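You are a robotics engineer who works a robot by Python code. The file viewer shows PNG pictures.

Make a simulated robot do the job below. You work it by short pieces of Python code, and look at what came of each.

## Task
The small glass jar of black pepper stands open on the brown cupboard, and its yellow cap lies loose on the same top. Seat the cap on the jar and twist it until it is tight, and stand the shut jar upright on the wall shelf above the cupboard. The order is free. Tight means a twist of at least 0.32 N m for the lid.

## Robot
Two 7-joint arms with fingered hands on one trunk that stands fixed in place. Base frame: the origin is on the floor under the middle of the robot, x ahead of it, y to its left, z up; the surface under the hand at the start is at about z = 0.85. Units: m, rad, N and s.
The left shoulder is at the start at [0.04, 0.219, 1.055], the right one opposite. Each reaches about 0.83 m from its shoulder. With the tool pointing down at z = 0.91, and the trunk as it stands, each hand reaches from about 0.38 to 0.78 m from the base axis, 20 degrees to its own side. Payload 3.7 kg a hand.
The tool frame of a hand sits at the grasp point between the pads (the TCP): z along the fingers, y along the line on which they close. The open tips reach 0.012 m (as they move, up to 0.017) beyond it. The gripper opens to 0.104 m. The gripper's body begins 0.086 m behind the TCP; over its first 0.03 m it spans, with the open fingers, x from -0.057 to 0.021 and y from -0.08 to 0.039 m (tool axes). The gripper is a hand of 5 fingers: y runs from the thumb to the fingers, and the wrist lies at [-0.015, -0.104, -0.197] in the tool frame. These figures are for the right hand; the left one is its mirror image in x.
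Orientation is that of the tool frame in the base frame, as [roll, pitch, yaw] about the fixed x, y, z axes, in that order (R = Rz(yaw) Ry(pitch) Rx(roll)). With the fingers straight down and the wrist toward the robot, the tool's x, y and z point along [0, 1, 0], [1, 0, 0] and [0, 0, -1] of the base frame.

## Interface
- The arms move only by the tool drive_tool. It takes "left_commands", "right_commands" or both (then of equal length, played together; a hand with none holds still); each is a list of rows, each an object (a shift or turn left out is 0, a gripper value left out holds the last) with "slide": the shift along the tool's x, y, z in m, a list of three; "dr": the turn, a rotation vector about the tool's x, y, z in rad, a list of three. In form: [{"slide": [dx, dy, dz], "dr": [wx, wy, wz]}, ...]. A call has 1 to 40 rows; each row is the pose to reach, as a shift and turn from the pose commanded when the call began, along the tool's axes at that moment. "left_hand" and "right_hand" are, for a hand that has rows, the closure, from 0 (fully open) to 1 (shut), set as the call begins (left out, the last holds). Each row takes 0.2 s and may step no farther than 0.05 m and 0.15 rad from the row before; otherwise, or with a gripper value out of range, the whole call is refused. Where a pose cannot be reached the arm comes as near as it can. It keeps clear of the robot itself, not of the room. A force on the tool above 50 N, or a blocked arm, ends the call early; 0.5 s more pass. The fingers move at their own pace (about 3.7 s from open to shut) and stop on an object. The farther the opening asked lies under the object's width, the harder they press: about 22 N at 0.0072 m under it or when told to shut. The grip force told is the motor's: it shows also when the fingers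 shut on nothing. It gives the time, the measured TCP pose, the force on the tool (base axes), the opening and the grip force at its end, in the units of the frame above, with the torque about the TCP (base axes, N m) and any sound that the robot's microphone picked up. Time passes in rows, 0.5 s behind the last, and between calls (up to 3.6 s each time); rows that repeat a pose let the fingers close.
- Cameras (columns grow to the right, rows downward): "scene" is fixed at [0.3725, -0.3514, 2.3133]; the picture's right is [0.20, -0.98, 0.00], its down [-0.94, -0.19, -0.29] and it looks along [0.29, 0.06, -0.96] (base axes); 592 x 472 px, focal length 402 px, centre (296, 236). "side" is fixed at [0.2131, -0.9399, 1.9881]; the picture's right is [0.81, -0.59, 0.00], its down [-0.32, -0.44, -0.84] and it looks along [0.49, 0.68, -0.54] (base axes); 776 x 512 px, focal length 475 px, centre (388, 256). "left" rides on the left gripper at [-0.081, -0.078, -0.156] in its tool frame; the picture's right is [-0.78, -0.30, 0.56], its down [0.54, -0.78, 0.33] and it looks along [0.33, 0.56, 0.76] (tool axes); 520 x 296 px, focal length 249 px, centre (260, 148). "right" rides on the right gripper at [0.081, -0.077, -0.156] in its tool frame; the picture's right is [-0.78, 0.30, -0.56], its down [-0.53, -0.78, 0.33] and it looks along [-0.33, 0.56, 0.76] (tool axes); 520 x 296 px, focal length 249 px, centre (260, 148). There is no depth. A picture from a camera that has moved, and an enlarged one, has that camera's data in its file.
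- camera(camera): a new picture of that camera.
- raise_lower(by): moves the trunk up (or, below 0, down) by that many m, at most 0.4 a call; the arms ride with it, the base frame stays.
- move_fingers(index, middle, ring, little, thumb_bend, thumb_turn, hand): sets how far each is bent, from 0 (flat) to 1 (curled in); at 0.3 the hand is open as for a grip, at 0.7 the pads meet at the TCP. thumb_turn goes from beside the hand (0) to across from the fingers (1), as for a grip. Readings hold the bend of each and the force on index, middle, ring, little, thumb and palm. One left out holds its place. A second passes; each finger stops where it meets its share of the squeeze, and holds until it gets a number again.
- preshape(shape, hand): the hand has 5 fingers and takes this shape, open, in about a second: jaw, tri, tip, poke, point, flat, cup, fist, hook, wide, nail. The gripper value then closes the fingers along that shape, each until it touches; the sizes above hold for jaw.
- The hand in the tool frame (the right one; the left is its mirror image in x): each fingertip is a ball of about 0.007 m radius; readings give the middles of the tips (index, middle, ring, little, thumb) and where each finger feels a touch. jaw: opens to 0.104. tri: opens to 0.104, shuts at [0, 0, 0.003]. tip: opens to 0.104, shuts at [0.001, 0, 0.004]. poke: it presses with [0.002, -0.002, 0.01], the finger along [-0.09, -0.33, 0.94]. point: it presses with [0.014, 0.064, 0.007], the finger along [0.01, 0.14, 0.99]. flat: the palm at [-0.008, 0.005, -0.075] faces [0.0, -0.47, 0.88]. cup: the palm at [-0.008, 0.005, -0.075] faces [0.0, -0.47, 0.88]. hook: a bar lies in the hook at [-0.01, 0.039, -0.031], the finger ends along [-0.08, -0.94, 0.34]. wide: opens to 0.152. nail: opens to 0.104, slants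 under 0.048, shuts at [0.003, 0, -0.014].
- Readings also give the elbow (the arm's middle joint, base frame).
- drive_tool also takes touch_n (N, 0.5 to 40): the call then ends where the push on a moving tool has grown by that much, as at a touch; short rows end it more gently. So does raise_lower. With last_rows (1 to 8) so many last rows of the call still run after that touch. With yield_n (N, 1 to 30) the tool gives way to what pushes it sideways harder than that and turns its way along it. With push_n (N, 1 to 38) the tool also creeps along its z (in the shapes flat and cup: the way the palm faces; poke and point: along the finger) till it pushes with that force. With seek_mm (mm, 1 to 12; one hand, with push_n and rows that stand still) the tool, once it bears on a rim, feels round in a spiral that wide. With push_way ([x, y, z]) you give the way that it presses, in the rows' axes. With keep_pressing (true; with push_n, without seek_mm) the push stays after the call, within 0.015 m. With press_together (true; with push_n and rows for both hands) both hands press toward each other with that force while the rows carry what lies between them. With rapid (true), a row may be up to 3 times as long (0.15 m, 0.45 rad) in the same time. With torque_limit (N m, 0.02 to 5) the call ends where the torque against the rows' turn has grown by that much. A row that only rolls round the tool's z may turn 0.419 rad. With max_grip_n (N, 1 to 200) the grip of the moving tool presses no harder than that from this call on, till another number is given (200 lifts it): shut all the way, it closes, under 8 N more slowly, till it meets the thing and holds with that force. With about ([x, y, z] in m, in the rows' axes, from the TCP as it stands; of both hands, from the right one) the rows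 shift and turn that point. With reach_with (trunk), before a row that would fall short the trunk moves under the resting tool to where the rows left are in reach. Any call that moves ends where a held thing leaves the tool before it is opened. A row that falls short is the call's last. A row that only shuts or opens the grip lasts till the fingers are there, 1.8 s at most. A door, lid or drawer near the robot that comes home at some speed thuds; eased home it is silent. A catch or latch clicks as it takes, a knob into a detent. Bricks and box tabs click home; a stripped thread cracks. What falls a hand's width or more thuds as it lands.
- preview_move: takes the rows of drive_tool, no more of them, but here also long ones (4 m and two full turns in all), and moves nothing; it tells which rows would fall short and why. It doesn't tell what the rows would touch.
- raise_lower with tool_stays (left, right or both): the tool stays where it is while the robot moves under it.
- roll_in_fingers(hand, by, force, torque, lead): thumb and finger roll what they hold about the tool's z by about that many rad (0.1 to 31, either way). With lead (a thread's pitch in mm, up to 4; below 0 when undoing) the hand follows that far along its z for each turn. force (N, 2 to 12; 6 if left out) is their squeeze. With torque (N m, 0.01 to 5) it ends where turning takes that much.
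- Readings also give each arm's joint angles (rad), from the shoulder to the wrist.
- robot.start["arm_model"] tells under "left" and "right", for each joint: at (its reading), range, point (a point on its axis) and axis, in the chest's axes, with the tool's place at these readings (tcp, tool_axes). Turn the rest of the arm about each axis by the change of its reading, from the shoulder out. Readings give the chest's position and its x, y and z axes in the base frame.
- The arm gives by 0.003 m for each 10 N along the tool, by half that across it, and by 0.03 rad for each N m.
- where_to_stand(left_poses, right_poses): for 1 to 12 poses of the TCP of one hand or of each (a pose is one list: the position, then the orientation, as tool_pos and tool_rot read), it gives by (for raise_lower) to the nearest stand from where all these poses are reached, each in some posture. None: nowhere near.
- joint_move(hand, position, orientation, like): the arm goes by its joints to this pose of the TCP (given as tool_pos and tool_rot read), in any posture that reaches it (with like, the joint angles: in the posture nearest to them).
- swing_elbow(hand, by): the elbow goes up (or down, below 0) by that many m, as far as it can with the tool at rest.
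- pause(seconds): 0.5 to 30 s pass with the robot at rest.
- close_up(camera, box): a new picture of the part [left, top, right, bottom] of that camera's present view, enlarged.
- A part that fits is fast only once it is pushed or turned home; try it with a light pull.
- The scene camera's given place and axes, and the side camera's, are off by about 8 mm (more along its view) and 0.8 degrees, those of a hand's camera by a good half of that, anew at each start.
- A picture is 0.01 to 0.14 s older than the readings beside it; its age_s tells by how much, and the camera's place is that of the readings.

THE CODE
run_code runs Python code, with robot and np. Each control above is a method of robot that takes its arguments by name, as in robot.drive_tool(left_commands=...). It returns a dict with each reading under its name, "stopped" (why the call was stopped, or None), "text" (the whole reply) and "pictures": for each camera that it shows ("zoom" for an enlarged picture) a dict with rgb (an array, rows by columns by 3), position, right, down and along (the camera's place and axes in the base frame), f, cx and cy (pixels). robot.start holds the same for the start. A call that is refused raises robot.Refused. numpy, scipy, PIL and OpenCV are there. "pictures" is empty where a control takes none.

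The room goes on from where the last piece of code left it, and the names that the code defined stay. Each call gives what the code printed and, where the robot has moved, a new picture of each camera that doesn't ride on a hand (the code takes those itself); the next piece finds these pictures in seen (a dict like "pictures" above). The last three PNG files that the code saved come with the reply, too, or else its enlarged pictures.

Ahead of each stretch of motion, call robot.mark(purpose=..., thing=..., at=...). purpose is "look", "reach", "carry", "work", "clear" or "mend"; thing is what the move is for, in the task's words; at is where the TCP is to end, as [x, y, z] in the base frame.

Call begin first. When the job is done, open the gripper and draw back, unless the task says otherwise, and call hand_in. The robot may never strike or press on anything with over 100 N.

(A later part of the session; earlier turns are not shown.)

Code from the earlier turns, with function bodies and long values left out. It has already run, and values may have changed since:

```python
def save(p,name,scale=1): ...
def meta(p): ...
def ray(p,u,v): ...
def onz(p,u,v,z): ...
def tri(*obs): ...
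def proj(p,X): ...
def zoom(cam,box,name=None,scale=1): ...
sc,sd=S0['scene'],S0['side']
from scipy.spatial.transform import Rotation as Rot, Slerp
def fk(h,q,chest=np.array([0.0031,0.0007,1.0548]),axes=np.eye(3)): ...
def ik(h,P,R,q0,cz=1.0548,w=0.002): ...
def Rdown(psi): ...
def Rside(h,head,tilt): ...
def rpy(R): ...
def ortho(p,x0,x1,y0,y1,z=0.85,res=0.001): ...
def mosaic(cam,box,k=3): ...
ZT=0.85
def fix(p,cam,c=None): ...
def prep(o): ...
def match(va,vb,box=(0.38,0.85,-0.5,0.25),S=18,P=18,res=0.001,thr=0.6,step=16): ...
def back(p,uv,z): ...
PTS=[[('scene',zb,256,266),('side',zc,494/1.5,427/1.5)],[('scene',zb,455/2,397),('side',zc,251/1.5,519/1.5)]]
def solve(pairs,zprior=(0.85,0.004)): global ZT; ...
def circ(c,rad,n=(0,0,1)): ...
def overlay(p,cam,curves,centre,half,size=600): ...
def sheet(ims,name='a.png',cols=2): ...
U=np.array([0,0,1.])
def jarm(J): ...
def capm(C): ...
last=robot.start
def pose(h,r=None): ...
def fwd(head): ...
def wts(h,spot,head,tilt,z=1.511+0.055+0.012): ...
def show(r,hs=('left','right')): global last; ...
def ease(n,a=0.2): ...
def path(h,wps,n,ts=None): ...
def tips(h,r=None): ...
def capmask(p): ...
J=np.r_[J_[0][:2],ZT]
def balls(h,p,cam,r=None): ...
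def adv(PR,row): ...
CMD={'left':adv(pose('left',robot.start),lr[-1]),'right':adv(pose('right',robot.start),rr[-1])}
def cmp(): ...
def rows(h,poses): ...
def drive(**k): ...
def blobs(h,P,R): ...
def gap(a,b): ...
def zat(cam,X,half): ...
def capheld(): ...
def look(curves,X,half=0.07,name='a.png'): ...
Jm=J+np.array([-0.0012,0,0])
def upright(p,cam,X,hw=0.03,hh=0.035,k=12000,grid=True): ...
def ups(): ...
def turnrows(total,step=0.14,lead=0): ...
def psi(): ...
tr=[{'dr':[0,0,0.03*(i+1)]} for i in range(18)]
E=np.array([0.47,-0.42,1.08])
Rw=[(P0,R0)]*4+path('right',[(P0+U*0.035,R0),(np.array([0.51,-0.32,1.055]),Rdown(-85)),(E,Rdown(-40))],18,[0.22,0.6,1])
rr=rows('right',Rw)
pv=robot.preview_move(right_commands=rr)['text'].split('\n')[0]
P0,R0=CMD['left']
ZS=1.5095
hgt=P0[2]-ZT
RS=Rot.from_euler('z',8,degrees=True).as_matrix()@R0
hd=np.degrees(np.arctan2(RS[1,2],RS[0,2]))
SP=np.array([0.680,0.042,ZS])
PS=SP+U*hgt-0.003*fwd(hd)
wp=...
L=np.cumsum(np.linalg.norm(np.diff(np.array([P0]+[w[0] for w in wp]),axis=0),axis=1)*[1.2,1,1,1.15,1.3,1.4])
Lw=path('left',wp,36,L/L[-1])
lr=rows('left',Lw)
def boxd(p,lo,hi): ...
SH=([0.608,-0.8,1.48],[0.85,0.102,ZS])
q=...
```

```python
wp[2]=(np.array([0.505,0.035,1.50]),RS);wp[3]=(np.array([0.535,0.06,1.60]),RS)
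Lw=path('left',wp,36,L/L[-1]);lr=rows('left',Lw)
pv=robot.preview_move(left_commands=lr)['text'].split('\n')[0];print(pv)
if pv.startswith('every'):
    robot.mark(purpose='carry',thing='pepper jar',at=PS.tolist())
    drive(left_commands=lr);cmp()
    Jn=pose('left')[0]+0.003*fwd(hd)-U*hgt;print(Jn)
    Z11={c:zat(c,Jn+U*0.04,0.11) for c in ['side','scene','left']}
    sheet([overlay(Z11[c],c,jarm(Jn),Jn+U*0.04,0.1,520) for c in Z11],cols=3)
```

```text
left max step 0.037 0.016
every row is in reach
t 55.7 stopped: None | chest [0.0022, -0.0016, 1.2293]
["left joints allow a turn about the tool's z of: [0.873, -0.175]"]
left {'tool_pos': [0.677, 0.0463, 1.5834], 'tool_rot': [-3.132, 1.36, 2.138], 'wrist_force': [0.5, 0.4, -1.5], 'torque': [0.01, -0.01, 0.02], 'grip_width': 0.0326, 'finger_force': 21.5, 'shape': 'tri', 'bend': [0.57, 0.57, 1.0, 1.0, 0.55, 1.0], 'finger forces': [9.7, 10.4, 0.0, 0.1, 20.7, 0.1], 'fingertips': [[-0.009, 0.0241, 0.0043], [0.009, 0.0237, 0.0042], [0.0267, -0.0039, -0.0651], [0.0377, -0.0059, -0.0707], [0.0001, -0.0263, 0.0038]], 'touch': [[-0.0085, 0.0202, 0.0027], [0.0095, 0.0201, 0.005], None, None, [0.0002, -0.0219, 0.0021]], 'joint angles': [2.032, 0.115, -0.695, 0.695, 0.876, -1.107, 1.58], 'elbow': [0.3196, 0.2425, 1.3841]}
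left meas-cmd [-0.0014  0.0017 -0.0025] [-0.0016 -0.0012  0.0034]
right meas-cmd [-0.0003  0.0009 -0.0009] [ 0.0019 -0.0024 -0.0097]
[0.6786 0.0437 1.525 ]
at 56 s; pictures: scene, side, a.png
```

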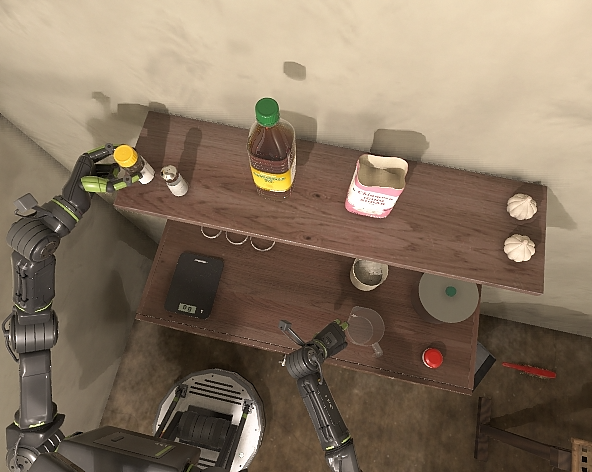

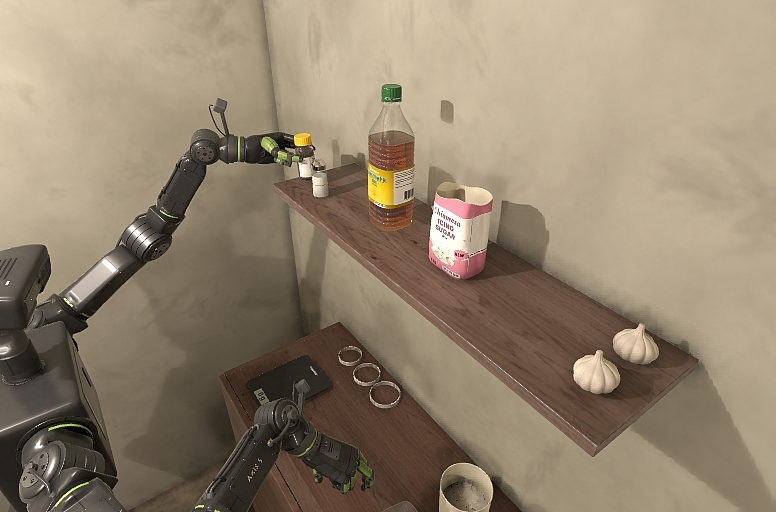

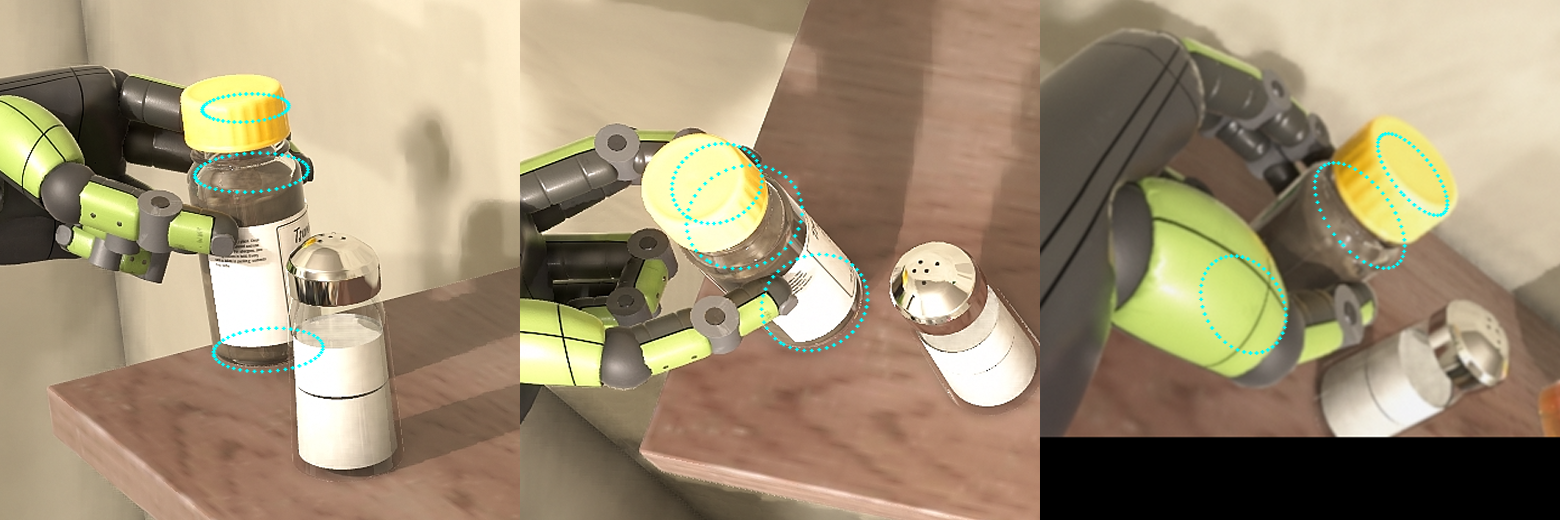

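```python
P0,R0=CMD['left']
robot.mark(purpose='carry',thing='pepper jar',at=PS.tolist())
ds=[0.004,0.008,0.012]+list(np.arange(0.014,0.0285,0.002))
drive(left_commands=rows('left',[(P0-U*d+np.array([0.002,-0.003,0])*min(1,d/0.01),R0) for d in ds]),touch_n=3)
Jn=pose('left')[0]+0.003*fwd(hd)-U*hgt;print(Jn)
Z11={c:zat(c,Jn+U*0.04,0.11) for c in ['side','scene','left']}
sheet([overlay(Z11[c],c,[circ(np.r_[Jn[:2],ZS+0.002],0.021)],Jn+U*0.04,0.1,520) for c in Z11],cols=3)
```

```text
t 57.8 stopped: stopped in row 8 (left hand): the force on the tool changed by as much as was asked; the commanded pose now lies on the row's line, as far along as the tool got | chest [0.0021, -0.0016, 1.2293]
["left joints allow a turn about the tool's z of: [0.873, -0.349]", "stopped in row 8 (left hand): the force on the tool changed by as much as was asked; the commanded pose now lies on the row's line, as far along as the tool got"]
left {'tool_pos': [0.6794, 0.0437, 1.5662], 'tool_rot': [-3.132, 1.36, 2.137], 'wrist_force': [-0.5, -0.3, -0.2], 'torque': [0.0, 0.0, 0.01], 'grip_width': 0.0327, 'finger_force': 22.1, 'shape': 'tri', 'bend': [0.56, 0.57, 1.0, 1.0, 0.55, 1.0], 'finger forces': [10.5, 10.0, 0.0, 0.0, 20.9, 0.0], 'fingertips': [[-0.009, 0.0241, 0.0043], [0.009, 0.0237, 0.0042], [0.0267, -0.0039, -0.0651], [0.0377, -0.0059, -0.0707], [-0.002, -0.0267, 0.0029]], 'touch': [[-0.0089, 0.0201, 0.0021], [0.0094, 0.0197, 0.0041], None, None, [-0.0012, -0.0215, 0.002]], 'joint angles': [1.969, 0.141, -0.7, 0.799, 0.852, -1.117, 1.63], 'elbow': [0.3257, 0.2496, 1.3668]}
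[0.681  0.0411 1.5078]
at 58 s; pictures: scene, side, a.png
```

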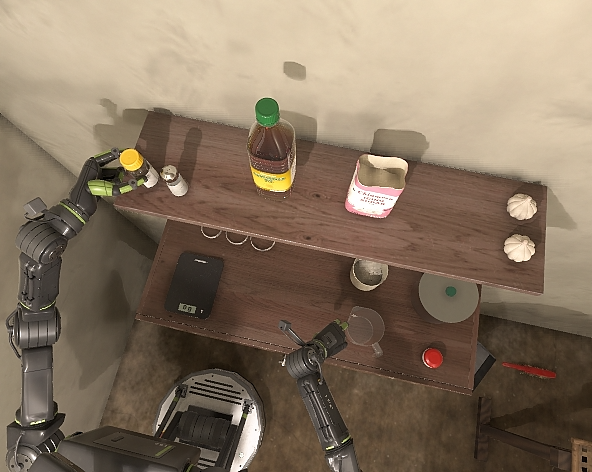

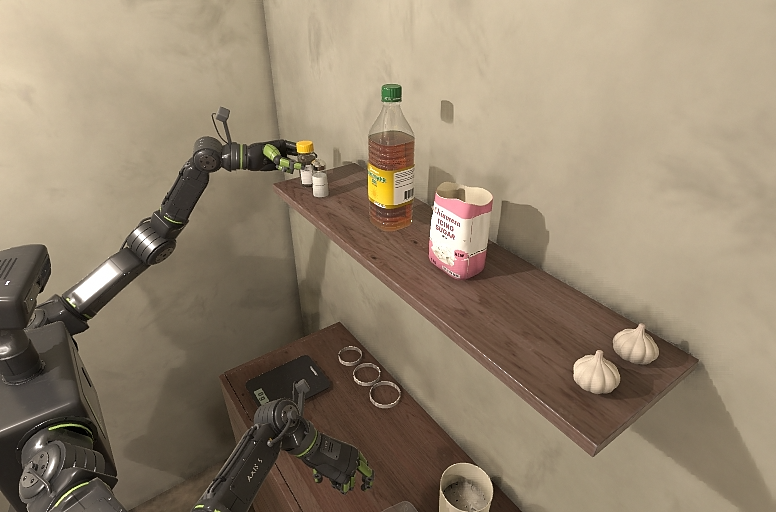

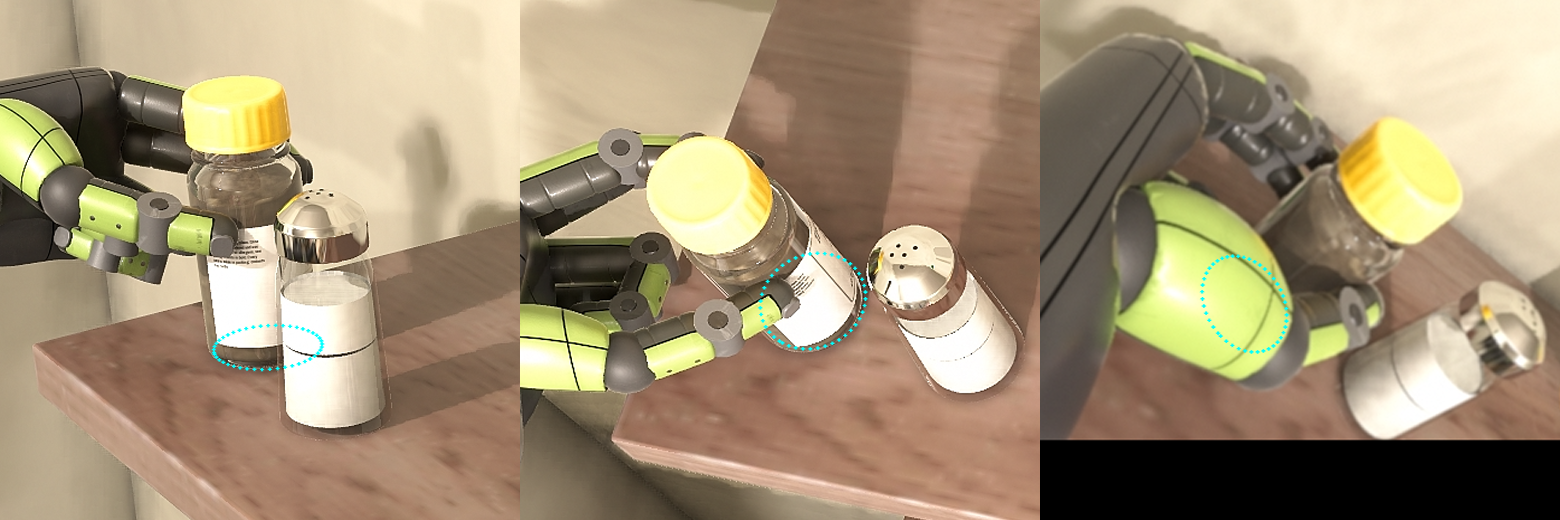

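```python
P0,R0=CMD['left'];E=np.array([0.56,0.17,1.575])
Lw=[(P0,R0)]*6+path('left',[(P0-0.03*fwd(hd)+U*0.004,R0),(P0-0.06*fwd(hd)+U*0.007,R0),(E,R0)],12,[0.25,0.47,1])
lr=rows('left',Lw)
pv=robot.preview_move(left_commands=lr)['text'].split('\n')[0];print(pv)
if pv.startswith('every'):
    robot.mark(purpose='clear',thing='pepper jar',at=E.tolist())
    drive(left_commands=lr,left_hand=0.28)
    Z12={c:zat(c,Jn+U*0.04,0.11) for c in ['side','scene','left']}
    sheet([overlay(Z12[c],c,[],Jn+U*0.04,0.1,520) for c in Z12],cols=3)
    zoom('scene',[125,215,490,400],'b.png',2)
```

```text
left max step 0.026 0.0
every row is in reach
t 62.7 stopped: None | chest [0.0027, -0.0019, 1.2292]
["left joints allow a turn about the tool's z of: [2.269, -1.047]"]
left {'tool_pos': [0.5607, 0.1709, 1.5738], 'tool_rot': [-3.132, 1.36, 2.138], 'wrist_force': [-0.4, 0.1, 0.5], 'torque': [-0.01, 0.02, -0.01], 'grip_width': 0.0767, 'finger_force': 0.1, 'shape': 'tri', 'bend': [0.41, 0.42, 0.95, 0.96, 0.4, 0.99], 'finger forces': [0.0, 0.0, 0.0, 0.0, 0.1, 0.0], 'fingertips': [[-0.0081, 0.0446, 0.0049], [0.0092, 0.0441, 0.0042], [0.0249, -0.0063, -0.057], [0.0367, -0.0084, -0.0615], [0.0008, -0.0465, 0.0026]], 'joint angles': [1.883, 0.532, -0.559, 1.358, 1.014, -1.452, 1.709], 'elbow': [0.2993, 0.3696, 1.3298]}
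at 63 s; pictures: scene, side, a.png, b.png
```

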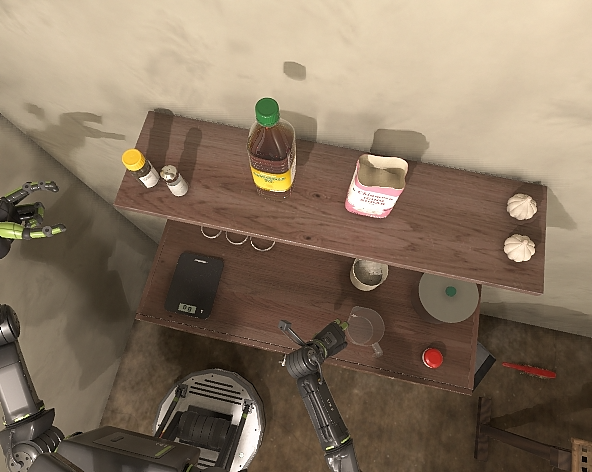

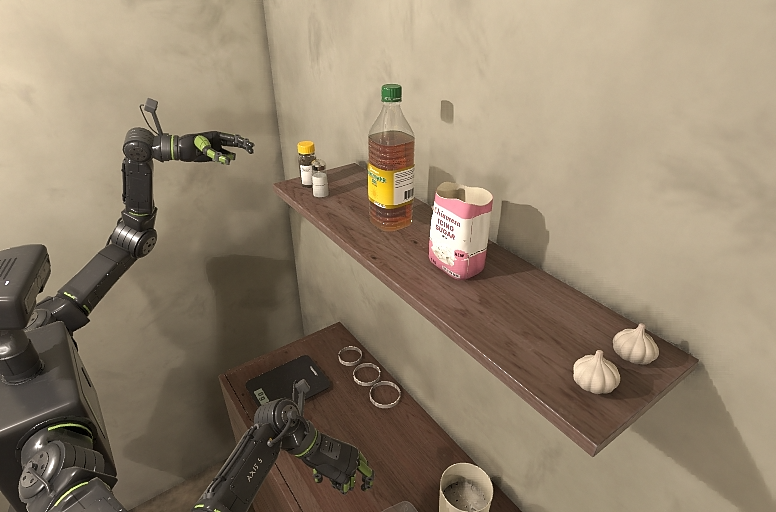

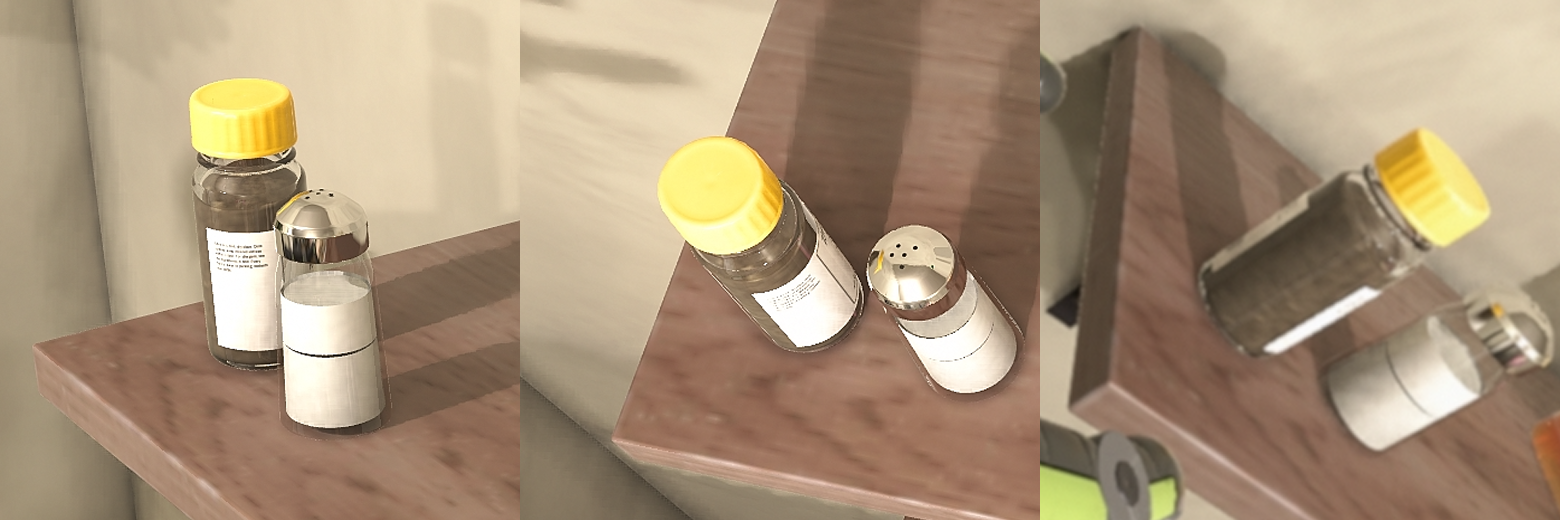

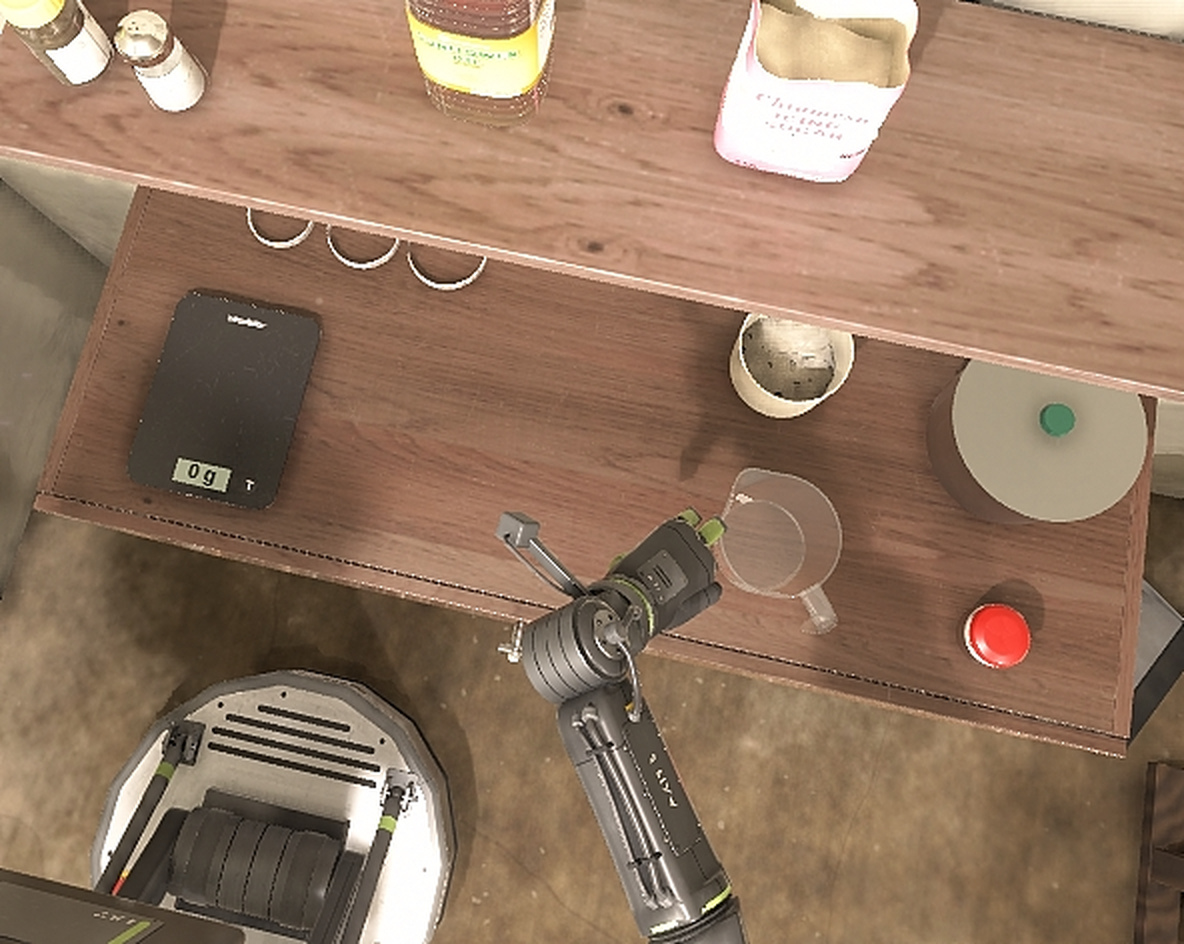

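Request:
hand_in()

```text
Handed in.
```

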